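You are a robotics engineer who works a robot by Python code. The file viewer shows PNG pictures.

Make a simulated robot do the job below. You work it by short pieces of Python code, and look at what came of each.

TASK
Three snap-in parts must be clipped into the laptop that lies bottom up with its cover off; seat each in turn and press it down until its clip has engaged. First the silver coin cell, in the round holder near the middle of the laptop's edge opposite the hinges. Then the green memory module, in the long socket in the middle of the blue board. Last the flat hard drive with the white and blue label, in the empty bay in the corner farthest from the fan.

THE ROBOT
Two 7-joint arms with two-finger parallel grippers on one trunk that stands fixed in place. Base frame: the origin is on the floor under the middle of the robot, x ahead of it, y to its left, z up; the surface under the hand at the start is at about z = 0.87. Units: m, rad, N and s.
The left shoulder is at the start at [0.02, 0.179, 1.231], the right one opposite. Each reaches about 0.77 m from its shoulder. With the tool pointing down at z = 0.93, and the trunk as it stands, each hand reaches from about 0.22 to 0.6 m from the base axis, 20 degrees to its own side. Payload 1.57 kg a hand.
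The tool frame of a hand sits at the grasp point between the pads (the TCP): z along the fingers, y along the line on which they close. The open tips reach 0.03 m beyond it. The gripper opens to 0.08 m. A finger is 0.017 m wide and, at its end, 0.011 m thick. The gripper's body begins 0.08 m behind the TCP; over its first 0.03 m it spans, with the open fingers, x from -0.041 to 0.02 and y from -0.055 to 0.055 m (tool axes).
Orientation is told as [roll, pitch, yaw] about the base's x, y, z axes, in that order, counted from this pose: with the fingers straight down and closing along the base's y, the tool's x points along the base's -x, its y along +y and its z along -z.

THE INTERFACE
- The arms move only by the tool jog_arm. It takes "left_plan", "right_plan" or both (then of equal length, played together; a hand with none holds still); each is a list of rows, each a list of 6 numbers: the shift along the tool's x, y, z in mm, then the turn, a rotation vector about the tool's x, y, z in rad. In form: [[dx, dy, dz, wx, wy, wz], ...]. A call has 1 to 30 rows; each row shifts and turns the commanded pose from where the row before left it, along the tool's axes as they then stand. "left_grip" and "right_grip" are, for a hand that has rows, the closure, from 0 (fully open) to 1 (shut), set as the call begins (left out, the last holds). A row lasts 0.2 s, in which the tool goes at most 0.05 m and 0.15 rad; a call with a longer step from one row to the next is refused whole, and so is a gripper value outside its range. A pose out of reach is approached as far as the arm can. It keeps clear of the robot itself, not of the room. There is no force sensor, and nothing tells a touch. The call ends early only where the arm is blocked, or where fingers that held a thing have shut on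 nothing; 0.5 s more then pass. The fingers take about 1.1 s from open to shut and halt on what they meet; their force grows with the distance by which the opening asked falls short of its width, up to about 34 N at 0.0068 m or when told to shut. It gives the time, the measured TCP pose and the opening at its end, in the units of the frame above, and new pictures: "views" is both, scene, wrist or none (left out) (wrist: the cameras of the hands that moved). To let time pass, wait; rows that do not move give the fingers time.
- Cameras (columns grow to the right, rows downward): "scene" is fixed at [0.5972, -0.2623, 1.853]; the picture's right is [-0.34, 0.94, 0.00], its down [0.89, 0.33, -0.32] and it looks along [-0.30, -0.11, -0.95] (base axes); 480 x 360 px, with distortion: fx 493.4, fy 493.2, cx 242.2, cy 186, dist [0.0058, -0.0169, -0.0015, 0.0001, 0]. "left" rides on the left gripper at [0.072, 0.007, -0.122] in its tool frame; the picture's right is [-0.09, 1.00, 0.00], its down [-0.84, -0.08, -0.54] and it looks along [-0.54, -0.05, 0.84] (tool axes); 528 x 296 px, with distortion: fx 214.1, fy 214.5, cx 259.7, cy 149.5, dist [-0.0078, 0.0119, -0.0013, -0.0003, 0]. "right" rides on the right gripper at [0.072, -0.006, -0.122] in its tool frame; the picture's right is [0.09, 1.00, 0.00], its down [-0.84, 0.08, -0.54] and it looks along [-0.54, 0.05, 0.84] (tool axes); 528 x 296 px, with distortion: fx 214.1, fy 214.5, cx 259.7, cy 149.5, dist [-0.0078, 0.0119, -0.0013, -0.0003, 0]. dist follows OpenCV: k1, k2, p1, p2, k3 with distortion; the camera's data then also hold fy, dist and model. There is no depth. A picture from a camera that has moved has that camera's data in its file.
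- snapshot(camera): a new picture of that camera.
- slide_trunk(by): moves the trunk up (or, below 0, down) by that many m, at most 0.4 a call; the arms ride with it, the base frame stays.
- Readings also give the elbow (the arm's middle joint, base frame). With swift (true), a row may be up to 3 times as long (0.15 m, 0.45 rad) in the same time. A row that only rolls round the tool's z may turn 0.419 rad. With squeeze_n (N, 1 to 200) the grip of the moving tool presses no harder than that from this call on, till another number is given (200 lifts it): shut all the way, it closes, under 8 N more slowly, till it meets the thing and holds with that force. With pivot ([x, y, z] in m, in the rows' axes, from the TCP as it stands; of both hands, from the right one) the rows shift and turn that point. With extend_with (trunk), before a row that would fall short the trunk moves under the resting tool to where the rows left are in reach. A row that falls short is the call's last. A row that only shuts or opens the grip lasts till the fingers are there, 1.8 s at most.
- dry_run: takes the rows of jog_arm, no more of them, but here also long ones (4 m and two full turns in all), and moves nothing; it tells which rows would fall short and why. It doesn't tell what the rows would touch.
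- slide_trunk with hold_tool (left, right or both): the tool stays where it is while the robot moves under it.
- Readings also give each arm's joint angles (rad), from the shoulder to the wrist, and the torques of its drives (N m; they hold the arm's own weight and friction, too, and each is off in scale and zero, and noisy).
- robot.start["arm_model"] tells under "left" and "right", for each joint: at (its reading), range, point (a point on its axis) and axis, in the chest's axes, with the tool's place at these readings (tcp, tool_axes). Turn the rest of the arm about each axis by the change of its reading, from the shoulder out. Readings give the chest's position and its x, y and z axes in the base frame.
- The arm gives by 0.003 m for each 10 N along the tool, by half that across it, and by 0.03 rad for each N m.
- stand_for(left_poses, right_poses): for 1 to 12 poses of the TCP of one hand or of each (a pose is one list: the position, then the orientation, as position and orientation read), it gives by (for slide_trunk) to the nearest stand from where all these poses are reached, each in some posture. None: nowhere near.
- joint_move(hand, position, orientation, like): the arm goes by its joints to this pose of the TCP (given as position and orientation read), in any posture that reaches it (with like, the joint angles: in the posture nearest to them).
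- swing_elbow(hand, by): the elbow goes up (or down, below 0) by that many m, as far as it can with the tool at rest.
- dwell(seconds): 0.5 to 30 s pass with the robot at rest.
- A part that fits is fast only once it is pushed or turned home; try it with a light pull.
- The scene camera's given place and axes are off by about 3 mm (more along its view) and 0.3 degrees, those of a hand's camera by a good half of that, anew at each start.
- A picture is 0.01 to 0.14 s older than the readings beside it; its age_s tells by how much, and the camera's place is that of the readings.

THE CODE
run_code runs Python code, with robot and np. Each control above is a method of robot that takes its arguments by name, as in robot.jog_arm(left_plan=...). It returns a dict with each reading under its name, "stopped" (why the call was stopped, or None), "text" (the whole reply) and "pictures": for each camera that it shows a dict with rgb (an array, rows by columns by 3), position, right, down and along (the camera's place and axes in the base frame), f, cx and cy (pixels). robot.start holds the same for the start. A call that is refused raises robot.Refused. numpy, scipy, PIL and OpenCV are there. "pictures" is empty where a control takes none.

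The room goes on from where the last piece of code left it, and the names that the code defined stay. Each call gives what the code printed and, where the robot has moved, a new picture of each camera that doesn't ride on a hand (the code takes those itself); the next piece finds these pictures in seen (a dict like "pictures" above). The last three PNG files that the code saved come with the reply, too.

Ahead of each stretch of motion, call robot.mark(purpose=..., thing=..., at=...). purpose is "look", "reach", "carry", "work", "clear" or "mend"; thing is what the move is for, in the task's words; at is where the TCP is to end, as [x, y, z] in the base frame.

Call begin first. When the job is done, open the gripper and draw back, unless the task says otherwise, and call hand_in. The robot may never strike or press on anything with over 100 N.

Request:
begin()

```text
The code runs in /workdir/runs/start0.
time: 0.0
left_position: [0.461, -0.0394, 1.1676]
left_orientation: [0.0, 0.0, 0.0]
left_finger_gap: 0.0801
left_joint angles: [1.82, 0.056, -1.431, 1.045, -1.428, 1.826, -2.117]
left_joint torques: [12.34, 1.6, 4.77, 0.3, -0.14, 0.08, -0.1]
left_elbow: [0.3023, 0.1661, 1.3088]
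right_position: [0.2815, -0.4305, 1.0935]
right_orientation: [0.001, 0.0, 0.001]
right_finger_gap: 0.0802
right_joint angles: [-0.161, 1.403, 0.555, 1.911, 1.538, -1.995, 0.274]
right_joint torques: [4.64, 15.79, 5.23, 0.07, 0.05, -0.07, 0.0]
right_elbow: [0.0382, -0.469, 1.1923]
trunk travel left (down, up): [-0.284, 0.286]
chest position: [-0.0008, -0.0006, 1.2313]
chest axes: [[1.0, -0.0002, 0.0], [0.0002, 1.0, 0.0], [0.0, 0.0, 1.0]]
at 0 s; pictures: scene
```

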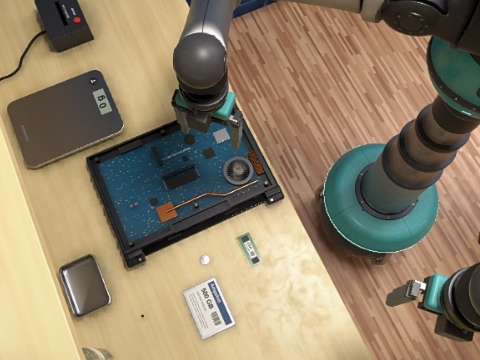

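```python
import cv2, json
from PIL import Image
print(robot.start.keys())
print(robot.start['arm_model'])
S=robot.start['pictures']['scene']
print({k:v for k,v in S.items() if k!='rgb'})
def save(p,name,scale=2,box=None):
    im=p['rgb'] if isinstance(p,dict) else p
    im=np.asarray(im).astype(np.uint8)
    if box: im=im[box[1]:box[3],box[0]:box[2]]
    im=cv2.resize(im,None,fx=scale,fy=scale,interpolation=cv2.INTER_CUBIC)
    Image.fromarray(im).save(name)
r=robot.snapshot(camera='right')
print(r['text'])
R0=r['pictures']['right']
print({k:v for k,v in R0.items() if k!='rgb'})
save(S,'s.png',3)
save(R0,'r.png',3)
save(S,'s2.png',6,(75,110,300,350))
```

```text
dict_keys(['stopped', 'text', 'time', 'left_position', 'left_orientation', 'left_finger_gap', 'left_joint angles', 'left_joint torques', 'left_elbow', 'right_position', 'right_orientation', 'right_finger_gap', 'right_joint angles', 'right_joint torques', 'right_elbow', 'trunk travel left (down, up)', 'chest position', 'chest axes', 'pictures', 'arm_model'])
{'left': {'at': [1.81985, 0.0562, -1.43152, 1.04475, -1.42716, 1.82544, -2.11743], 'range': [[-1.15192, 2.96706], [-0.40143, 2.56563], [-2.56563, 2.56563], [0.03491, 2.51327], [-2.86234, 2.86234], [-2.00713, 2.00713], [-3.00197, 3.00197]], 'point': [[0.02, 0.1132, 0.0], [0.02, 0.1792, 0.0], [0.1045, 0.1841, 0.0215], [0.3023, 0.1676, 0.0759], [0.369, 0.1119, 0.1014], [0.4609, -0.0392, 0.1475], [0.4609, -0.0392, 0.0925]], 'axis': [[0.0, -1.0, 0.0], [-0.2465, 0.0, 0.9691], [-0.9676, -0.0563, -0.2461], [0.2517, -0.1386, -0.9578], [-0.503, 0.8268, -0.2518], [0.8543, 0.5197, -0.0001], [0.0001, 0.0, 1.0]], 'slides': [False, False, False, False, False, False, False], 'tcp': [0.4609, -0.0392, -0.0625], 'tool_axes': [[-1.0, 0.0001, 0.0001], [0.0001, 1.0, 0.0], [-0.0001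, 0.0, -1.0]]}, 'right': {'at': [-0.1604, 1.40237, 0.55536, 1.91079, 1.53729, -1.99439, 0.27314], 'range': [[-1.15192, 2.96706], [-0.40143, 2.56563], [-2.56563, 2.56563], [0.03491, 2.51327], [-2.86234, 2.86234], [-2.00713, 2.00713], [-3.00197, 3.00197]], 'point': [[0.02, -0.1132, 0.0], [0.02, -0.1792, 0.0], [0.0177, -0.2653, -0.0145], [0.0383, -0.4688, -0.0375], [0.1218, -0.4748, -0.003], [0.2823, -0.4299, 0.0721], [0.2823, -0.43, 0.0171]], 'axis': [[0.0, -1.0, 0.0], [-0.9872, 0.0, 0.1597], [-0.0268, -0.9859, -0.1654], [-0.3867, -0.1424, 0.9111], [0.8779, 0.2456, 0.411], [0.2692, -0.9631, 0.0004], [0.0001, -0.0004, -1.0]], 'slides': [False, False, False, False, False, False, False], 'tcp': [0.2823, -0.43, -0.1379], 'tool_axes': [[-1.0, 0.0006, -0.0001], [0.0006, 1.0, -0.0004], [0.0001, -0.0004, -1.0]]}}
{'position': array([ 0.5972, -0.2623,  1.853 ]), 'right': array([-0.3435,  0.9392,  0.    ]), 'down': array([ 0.89  ,  0.3255, -0.3191]), 'along': array([-0.2997, -0.1096, -0.9477]), 'f': 493.4, 'cx': 242.2, 'cy': 186.0, 'fy': 493.2, 'dist': array([ 0.0058, -0.0169, -0.0015,  0.0001,  0.    ]), 'model': 'radial', 'age_s': 0.055}
taken
{'position': array([ 0.2096, -0.4361,  1.2136]), 'right': array([-9.150e-02,  9.958e-01,  2.000e-04]), 'down': array([0.8367, 0.0768, 0.5422]), 'along': array([ 0.54  ,  0.0498, -0.8403]), 'f': 214.1, 'cx': 259.7, 'cy': 149.5, 'fy': 214.5, 'dist': array([-0.0078,  0.0119, -0.0013, -0.0003,  0.    ]), 'model': 'radial', 'age_s': 0.039}
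at 0 s; pictures: s.png, r.png, s2.png
```

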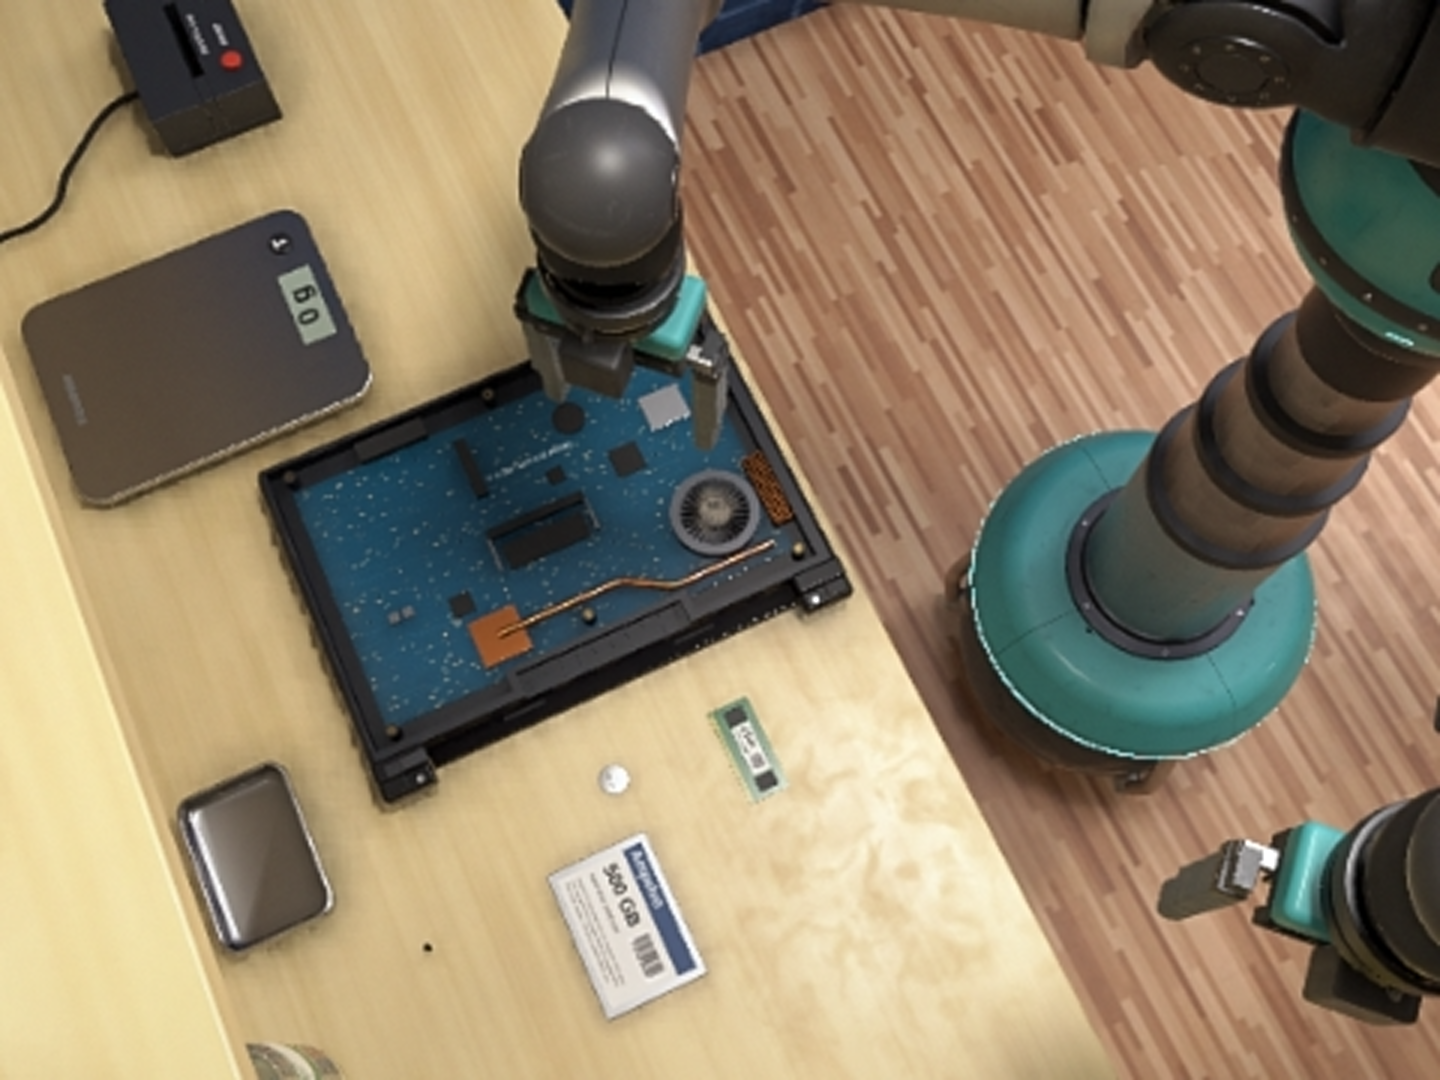

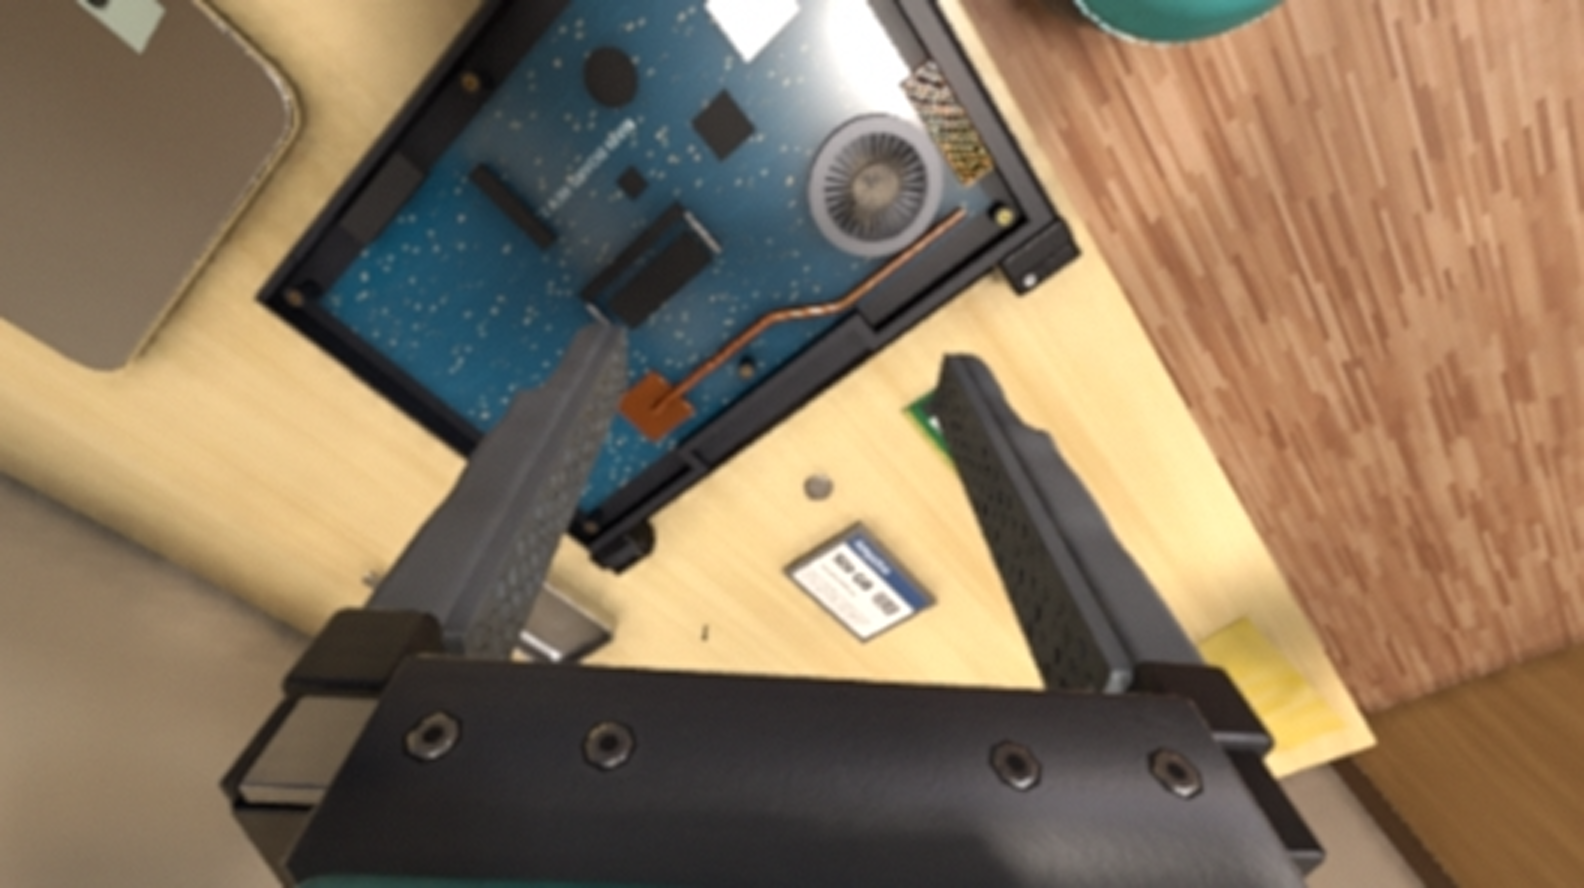

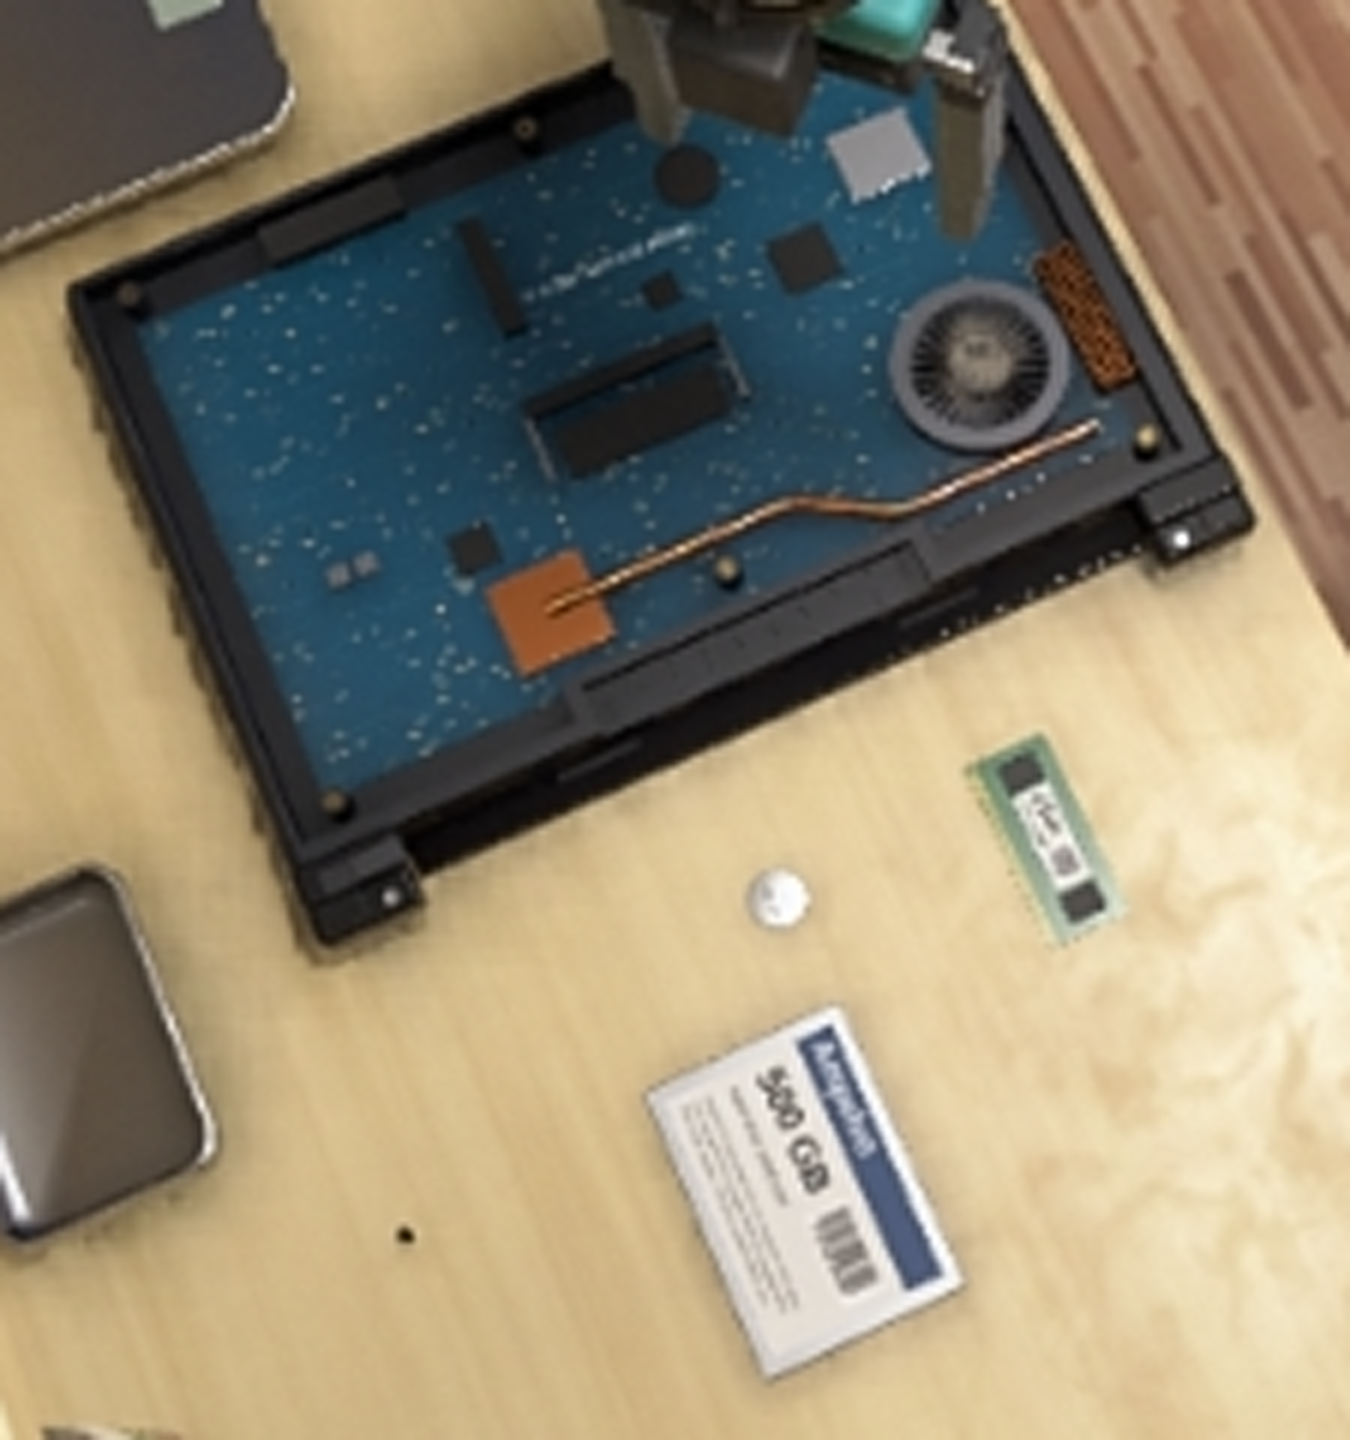

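```python
from scipy.spatial.transform import Rotation as Rot
from scipy.optimize import least_squares
def Kof(p): return np.array([[p['f'],0,p['cx']],[0,p.get('fy',p['f']),p['cy']],[0,0,1.]])
def Rcam(p): return np.array([p['right'],p['down'],p['along']],float).T
def ray(p,uv):
    x=cv2.undistortPoints(np.array([[uv]],float),Kof(p),np.array(p['dist'],float))[0,0]
    d=Rcam(p)@np.array([x[0],x[1],1.]); return np.array(p['position'],float),d/np.linalg.norm(d)
def onz(p,uv,z):
    o,d=ray(p,uv); return o+d*(z-o[2])/d[2]
def proj(p,X):
    X=np.atleast_2d(np.array(X,float)); Y=(X-np.array(p['position']))@Rcam(p)
    return cv2.projectPoints(Y,np.zeros(3),np.zeros(3),Kof(p),np.array(p['dist'],float))[0][:,0]
def tri(*obs):
    A=np.zeros((3,3));b=np.zeros(3)
    for p,uv in obs:
        o,d=ray(p,uv);M=np.eye(3)-np.outer(d,d);A+=M;b+=M@o
    X=np.linalg.solve(A,b)
    return X,[round(float(np.linalg.norm(proj(p,X)[0]-uv)),2) for p,uv in obs]
def px(u,v,scale,box=(0,0)): return ((u+.5)/scale-.5+box[0],(v+.5)/scale-.5+box[1])
np.set_printoptions(precision=4,suppress=True)
sb=(75,110)
pairs={'coin':((779,898),(818,486)),'holder':((687,175),(610,76)),'screw1':((526,127),(469,81)),'screw2':((129,296),(295,296)),'screw3':((1147,437),(1004,215)),'screw4':((727,568),(746,368)),'screw5':((337,803),(589,527)),'fan':((980,358),(873,184)),'hdd1':((838,1006),(859,525)),'hdd2':((645,1096),(786,571)),'hdd3':((771,1380),(864,642)),'hdd4':((966,1283),(936,600)),'chip':((805,259),(723,124)),'chip2':((662,290),(632,183)),'cu':((552,613),(656,406)),'ram':((967,765),(905,409))}
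for k,(a,b) in pairs.items():
    print(k,*tri((S,px(*a,6,sb)),(R0,px(*b,3))))
L0=robot.snapshot(camera='left')['pictures']['left']
save(L0,'l.png',3)
save(R0,'r2.png',8,(100,0,270,125))
save(S,'s3.png',12,(110,125,210,200))
```

```text
coin [ 0.4571 -0.391   0.8709] [1.44, 1.45]
holder [ 0.2321 -0.5121  0.8907] [1.79, 2.95]
screw1 [ 0.2383 -0.5708  0.8975] [1.79, 3.32]
screw2 [ 0.3443 -0.6771  0.894 ] [1.56, 2.62]
screw3 [ 0.2717 -0.3279  0.9038] [1.2, 1.94]
screw4 [ 0.3631 -0.4439  0.8979] [1.76, 2.17]
screw5 [ 0.4825 -0.5353  0.8977] [1.16, 1.23]
fan [ 0.264  -0.3908  0.902 ] [1.25, 1.95]
hdd1 [ 0.4841 -0.3595  0.8748] [1.34, 1.29]
hdd2 [ 0.5327 -0.4063  0.8734] [2.23, 2.01]
hdd3 [ 0.601  -0.3369  0.874 ] [1.48, 1.19]
hdd4 [ 0.5519 -0.29    0.8725] [1.19, 1.03]
chip [ 0.2469 -0.4618  0.8908] [1.61, 2.5]
chip2 [ 0.2754 -0.5042  0.89  ] [1.79, 2.66]
cu [ 0.3964 -0.4949  0.8883] [1.96, 2.3]
ram [ 0.3931 -0.3469  0.8748] [1.82, 2.07]
at 0 s; pictures: l.png, r2.png, s3.png
```

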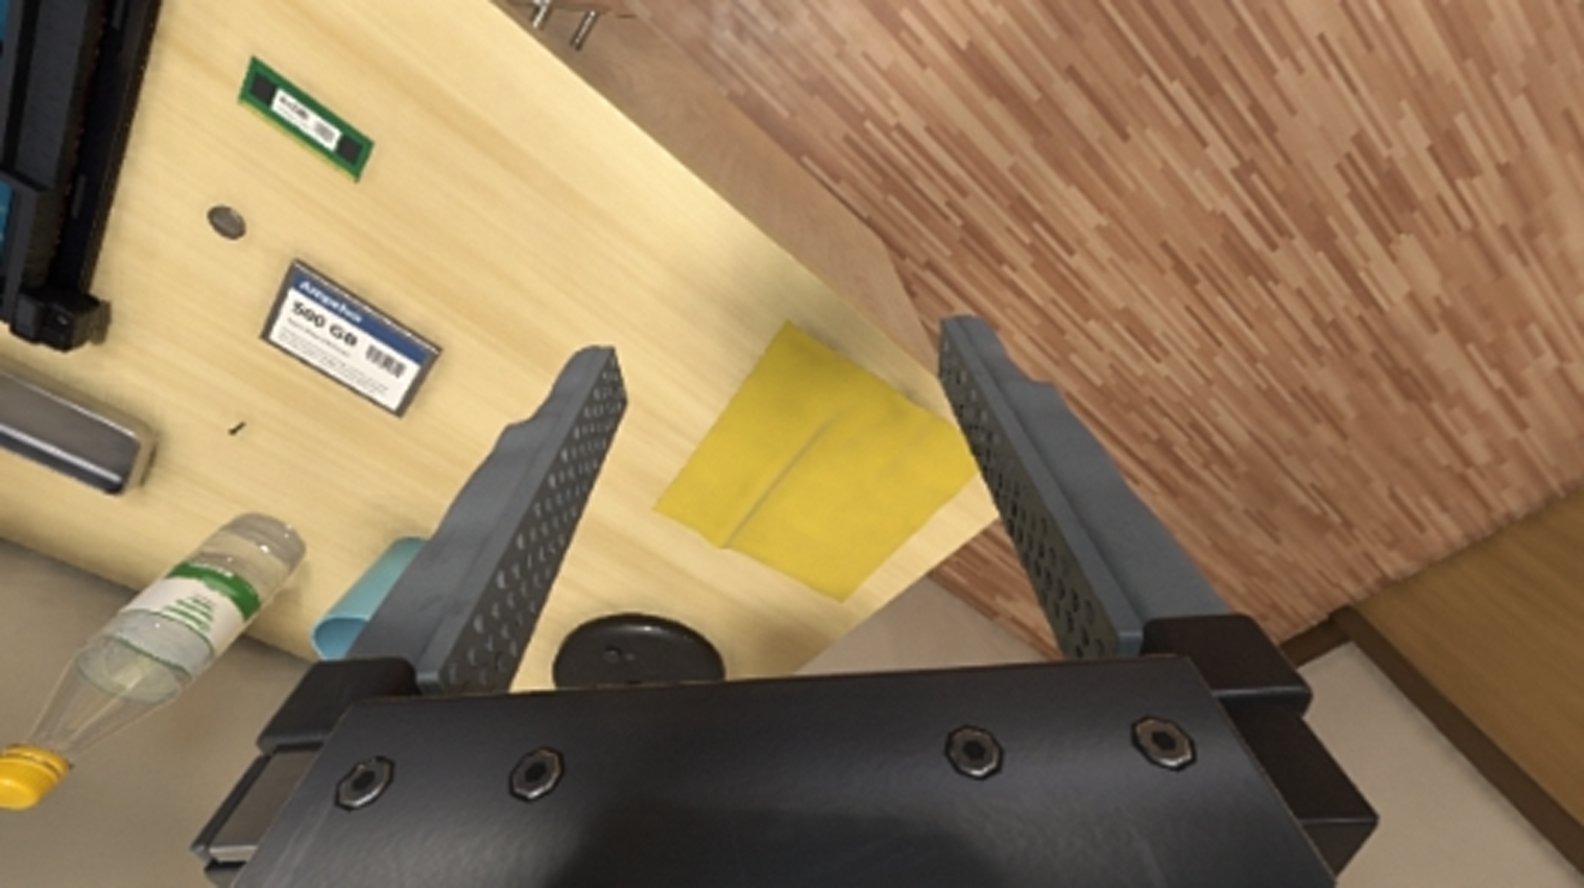

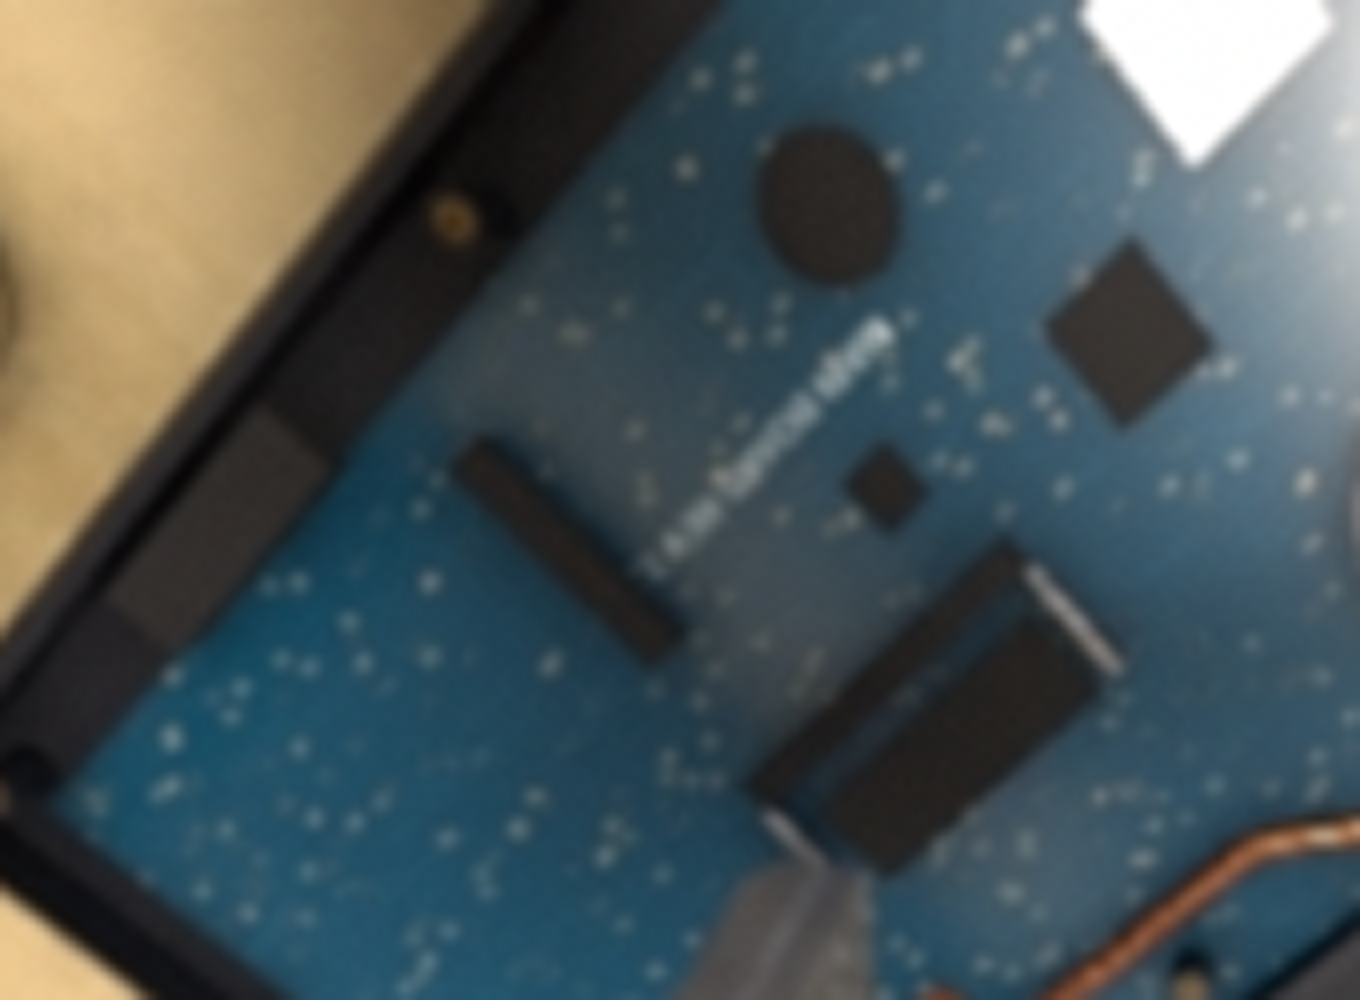

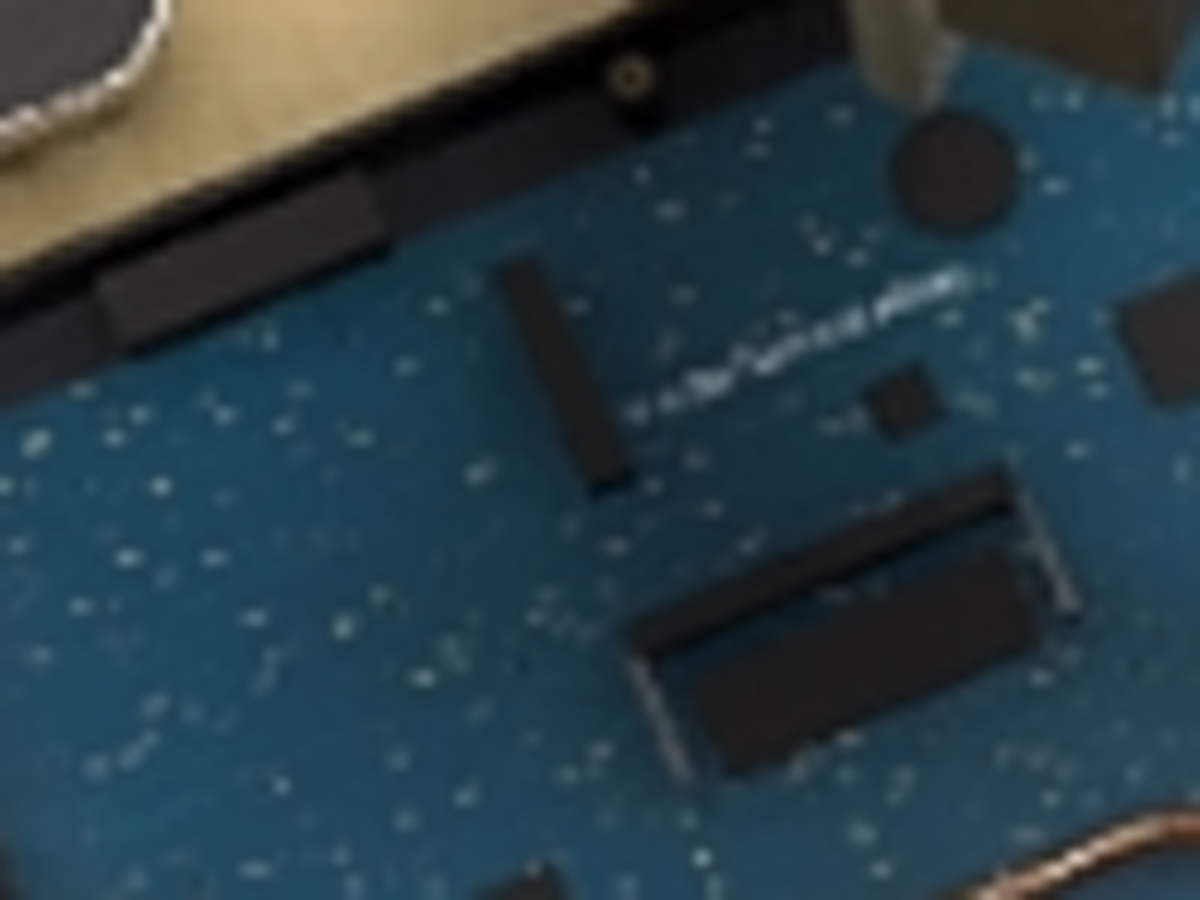

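```python
def ortho(p,c,z,ang,w,h,res=0.00025):
    # image right = direction ang, image up = ang+90deg
    a=np.array([np.cos(ang),np.sin(ang),0]);b=np.array([-np.sin(ang),np.cos(ang),0])
    nx,ny=int(round(w/res)),int(round(h/res))
    gx,gy=np.meshgrid((np.arange(nx)-nx/2)*res,-(np.arange(ny)-ny/2)*res)
    X=np.array([c[0],c[1],z])+gx[...,None]*a+gy[...,None]*b
    uv=fproj(p,X.reshape(-1,3)).reshape(ny,nx,2).astype(np.float32)
    return cv2.remap(np.asarray(p['rgb']).astype(np.uint8),uv[...,0],uv[...,1],cv2.INTER_CUBIC)
def fproj(p,X):
    Y=(np.atleast_2d(X)-np.array(p['position']))@Rcam(p)
    x=Y[:,0]/Y[:,2];y=Y[:,1]/Y[:,2];k1,k2,p1,p2,k3=p['dist'];r2=x*x+y*y
    s=1+k1*r2+k2*r2*r2
    xd=x*s+2*p1*x*y+p2*(r2+2*x*x);yd=y*s+p1*(r2+2*y*y)+2*p2*x*y
    return np.stack([p['f']*xd+p['cx'],p['fy']*yd+p['cy']],1)
def gam(im,g=0.6): return (255*(np.asarray(im)/255.)**g).astype(np.uint8)
c=(0.33,-0.49)
Image.fromarray(gam(ortho(S,c,0.888,np.radians(135),0.38,0.28,0.0003))).save('a.png')
Image.fromarray(gam(ortho(R0,c,0.888,np.radians(135),0.38,0.28,0.0003))).save('b.png')
save(L0,'c.png',9,(55,10,165,150))
d=np.radians
poses=[[0.457,-0.391,0.901,0,0,0],[0.232,-0.512,0.92,0,0,0],[0.406,-0.312,0.901,0,0,d(45)],[0.315,-0.48,0.92,0,0,d(-45)],[0.542,-0.348,0.901,0,0,d(45)],[0.542,-0.348,0.97,0,0,d(45)],[0.335,-0.61,0.92,0,0,d(-45)],[0.335,-0.61,0.98,0,0,d(-45)]]
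print(robot.stand_for(right_poses=poses))
for q in poses: print(q,robot.stand_for(right_poses=[q])['text'])
```

```text
{'stopped': None, 'text': 'by: None', 'by': None, 'pictures': {}}
[0.457, -0.391, 0.901, 0, 0, 0] by: -0.1
[0.232, -0.512, 0.92, 0, 0, 0] by: 0.0
[0.406, -0.312, 0.901, 0, 0, np.float64(0.7853981633974483)] by: 0.0
[0.315, -0.48, 0.92, 0, 0, np.float64(-0.7853981633974483)] by: 0.0
[0.542, -0.348, 0.901, 0, 0, np.float64(0.7853981633974483)] by: None
[0.542, -0.348, 0.97, 0, 0, np.float64(0.7853981633974483)] by: None
[0.335, -0.61, 0.92, 0, 0, np.float64(-0.7853981633974483)] by: -0.1
[0.335, -0.61, 0.98, 0, 0, np.float64(-0.7853981633974483)] by: None
at 0 s; pictures: scene, a.png, b.png, c.png
```

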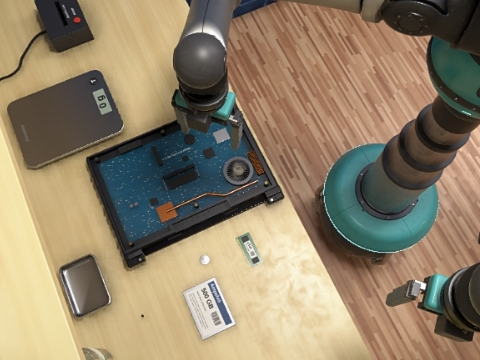

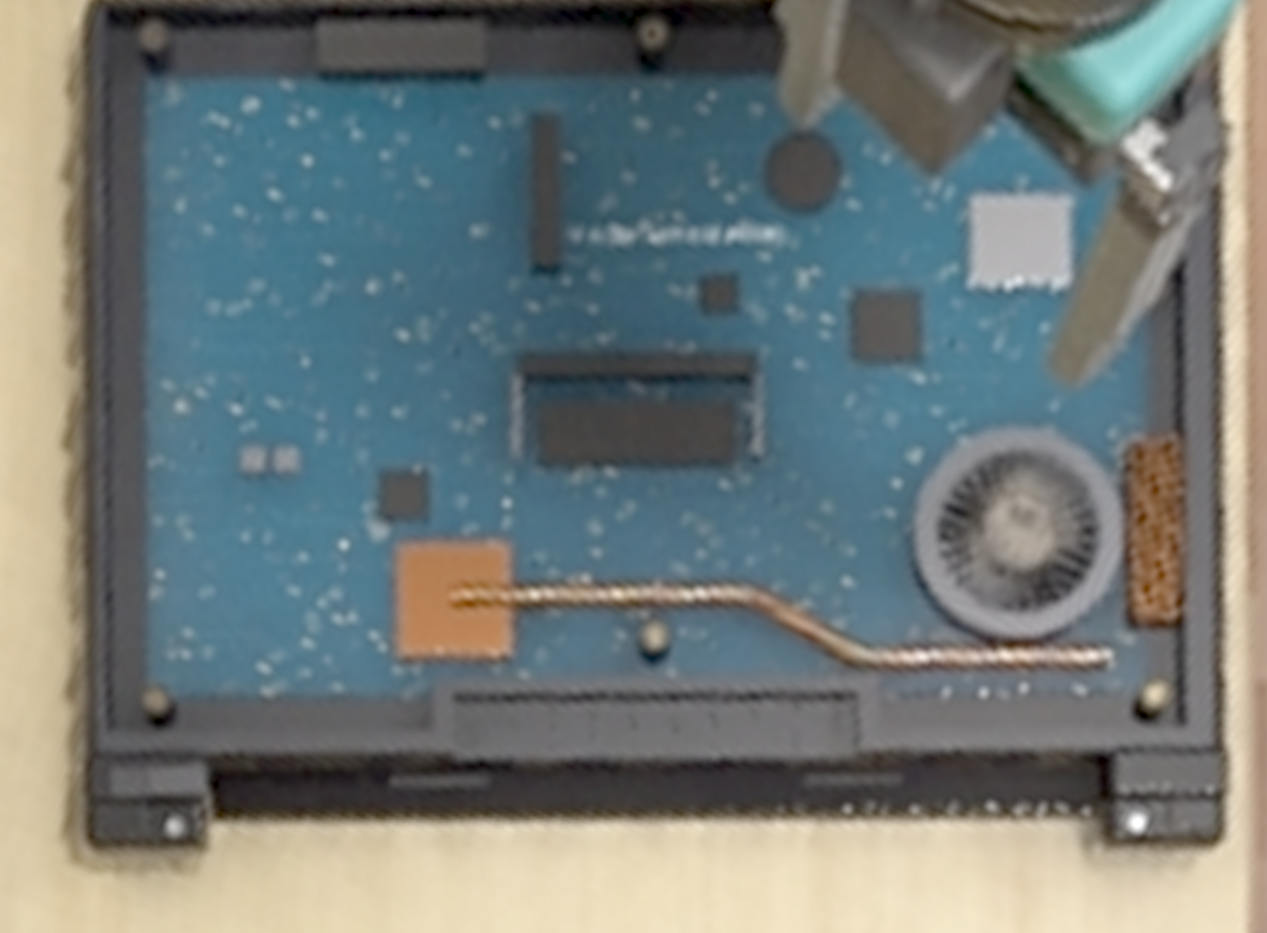

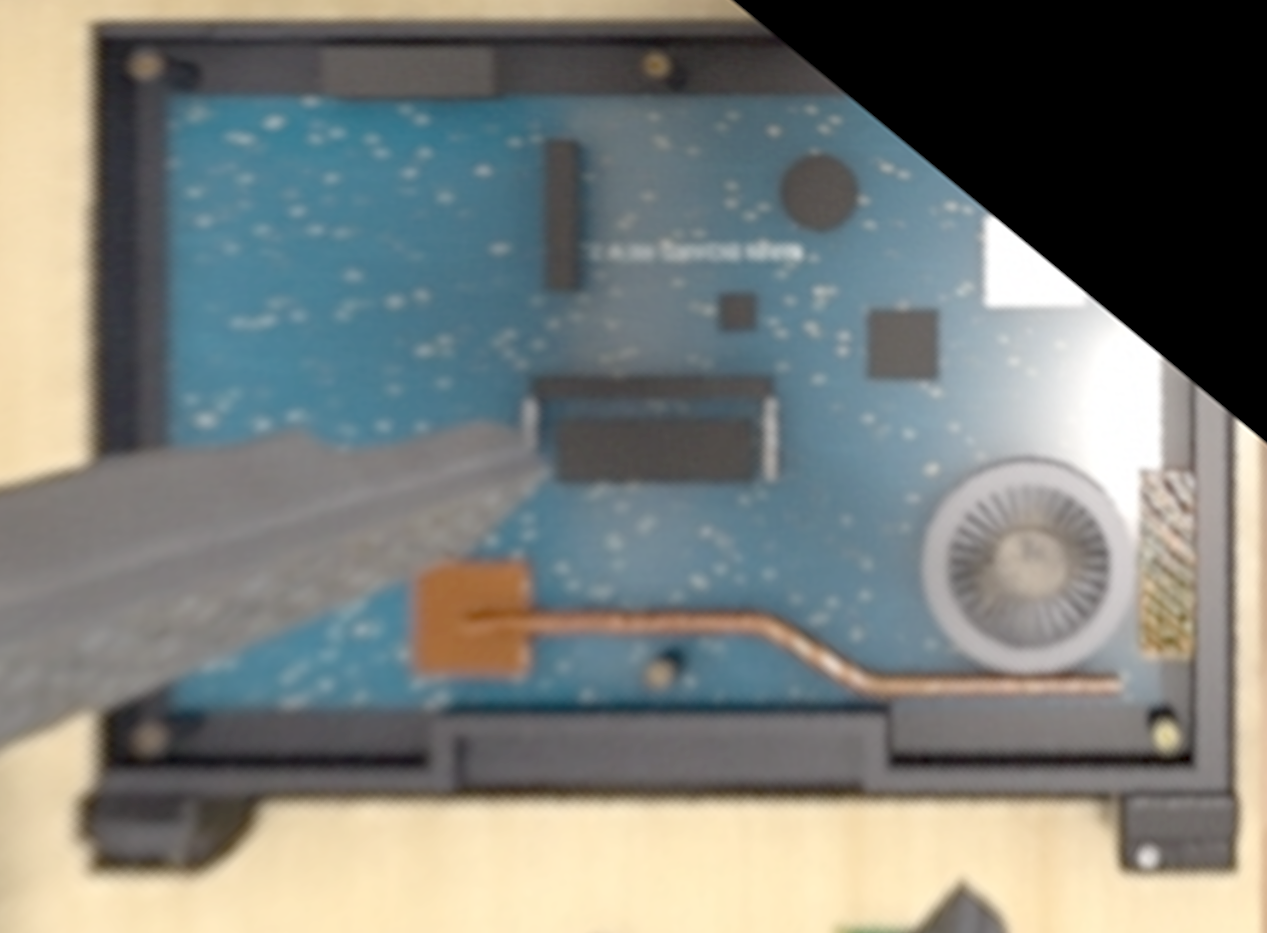

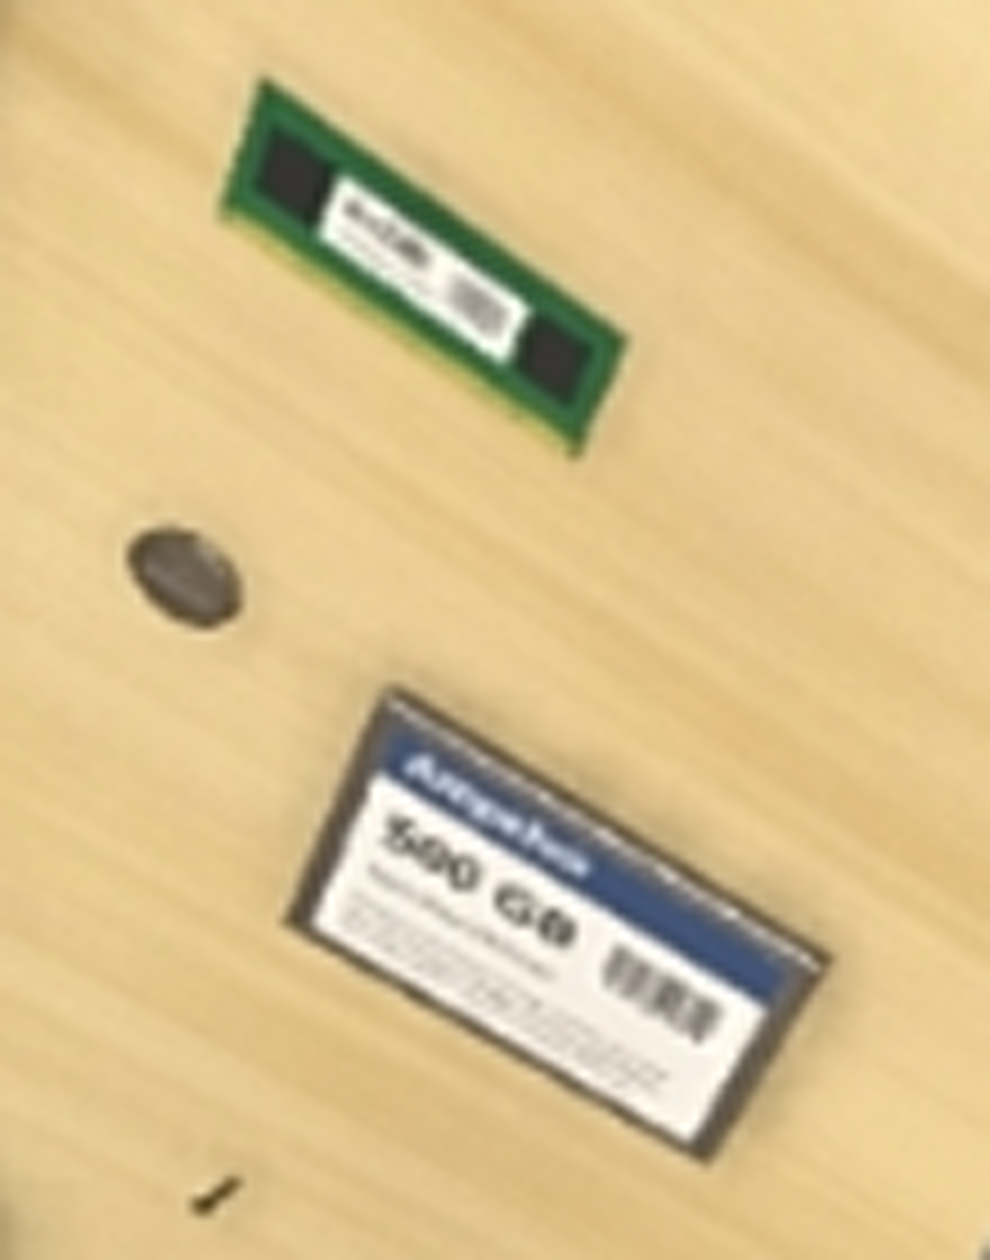

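```python
R_DOWN=np.diag([-1.,1,-1])
def Rof(rpy): return Rot.from_euler('xyz',rpy).as_matrix()@R_DOWN
def rpyof(R): return Rot.from_matrix(R@R_DOWN.T).as_euler('xyz')
AM=robot.start['arm_model']['right']
def fk(q,chest=np.zeros(3),full=False):
    T=np.eye(4);ax=[];pt=[]
    for i in range(7):
        a=np.array(AM['axis'][i]);a/=np.linalg.norm(a);p=np.array(AM['point'][i])
        ax.append(T[:3,:3]@a);pt.append(T[:3,:3]@p+T[:3,3]+chest)
        Rr=Rot.from_rotvec(a*(q[i]-AM['at'][i])).as_matrix()
        M=np.eye(4);M[:3,:3]=Rr;M[:3,3]=p-Rr@p;T=T@M
    P=T[:3,:3]@np.array(AM['tcp'])+T[:3,3]+chest;Rt=T[:3,:3]@np.array(AM['tool_axes']).T
    return (P,Rt,np.array(ax),np.array(pt)) if full else (P,Rt)
for e in [0.035,0.2,0.4,0.6,0.8,1.0]:
    q=np.array(AM['at']);q[3]=e;P,Rt,ax,pt=fk(q,full=True);print(e,np.linalg.norm(pt[5]-pt[1]))
for t in [0,5,8,10,12,15,20]:
    ps=[[0.542,-0.348,0.901,0,-d(t),d(45)],[0.535,-0.348,0.97,0,-d(t),d(45)]]
    for p_ in ps:
        z=Rof(p_[3:])[:,2]; p_[0]-=0.03*z[0];p_[1]-=0.03*z[1]
    ps2=[[0.335,-0.61,0.92,0,-d(t),d(-45)],[0.335,-0.61,0.98,0,-d(t),d(-45)]]
    print(t,robot.stand_for(right_poses=ps)['text'],robot.stand_for(right_poses=ps2)['text'],robot.stand_for(right_poses=ps+ps2+poses[:4])['text'])
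```

```text
0.035 0.5609406254427871
0.2 0.5628891569582968
0.4 0.5601263543541596
0.6 0.5517759298186953
0.8 0.5379217346325338
1.0 0.5187029453936274
0 by: None by: None by: None
5 by: None by: -0.1 by: None
8 by: -0.1 by: -0.1 by: -0.1
10 by: -0.1 by: -0.1 by: -0.1
12 by: -0.1 by: -0.1 by: -0.1
15 by: -0.1 by: -0.1 by: -0.1
20 by: -0.1 by: -0.1 by: -0.1
at 0 s; pictures: scene
```

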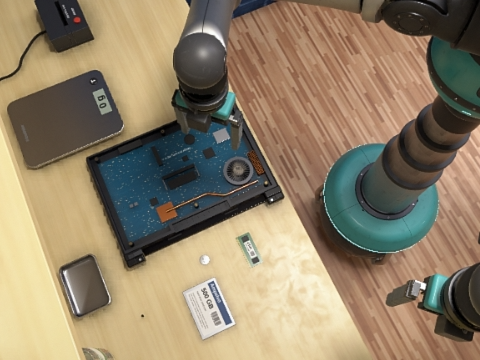

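```python
PICS={'R0':R0}
ST={'R0':robot.start}
def snap(name,st,cam='right'):
    p=robot.snapshot(camera=cam)['pictures'][cam];PICS[name]=p;ST[name]=st;return p
robot.mark(purpose='reach',thing='silver coin cell',at=[0.457,-0.391,0.901])
st=robot.slide_trunk(by=-0.1)
print(st['text'])
R1=snap('R1',st);L1=snap('L1',st,'left')
save(R1,'r.png',3);save(L1,'l.png',3)
Image.fromarray(gam(ortho(R1,c,0.888,np.radians(135),0.38,0.28,0.0003))).save('b.png')
```

```text
time: 1.8
left_position: [0.4613, -0.0395, 1.0698]
left_orientation: [0.0, 0.0, 0.0]
left_finger_gap: 0.0801
left_joint angles: [1.822, 0.056, -1.435, 1.042, -1.424, 1.824, -2.119]
left_joint torques: [12.1, 1.36, 4.77, 0.03, -0.16, -0.02, -0.05]
left_elbow: [0.302, 0.1687, 1.2052]
right_position: [0.281, -0.4299, 0.9945]
right_orientation: [-0.001, -0.002, -0.001]
right_finger_gap: 0.0802
right_joint angles: [-0.166, 1.403, 0.562, 1.911, 1.538, -1.995, 0.274]
right_joint torques: [4.27, 15.24, 5.22, 0.44, -0.1, 0.04, -0.07]
right_elbow: [0.0395, -0.4697, 1.0927]
trunk travel left (down, up): [-0.184, 0.386]
chest position: [0.0002, -0.0007, 1.1308]
chest axes: [[1.0, 0.0, 0.0001], [0.0, 1.0, -0.0001], [-0.0001, 0.0001, 1.0]]
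at 2 s; pictures: scene, r.png, l.png, b.png
```

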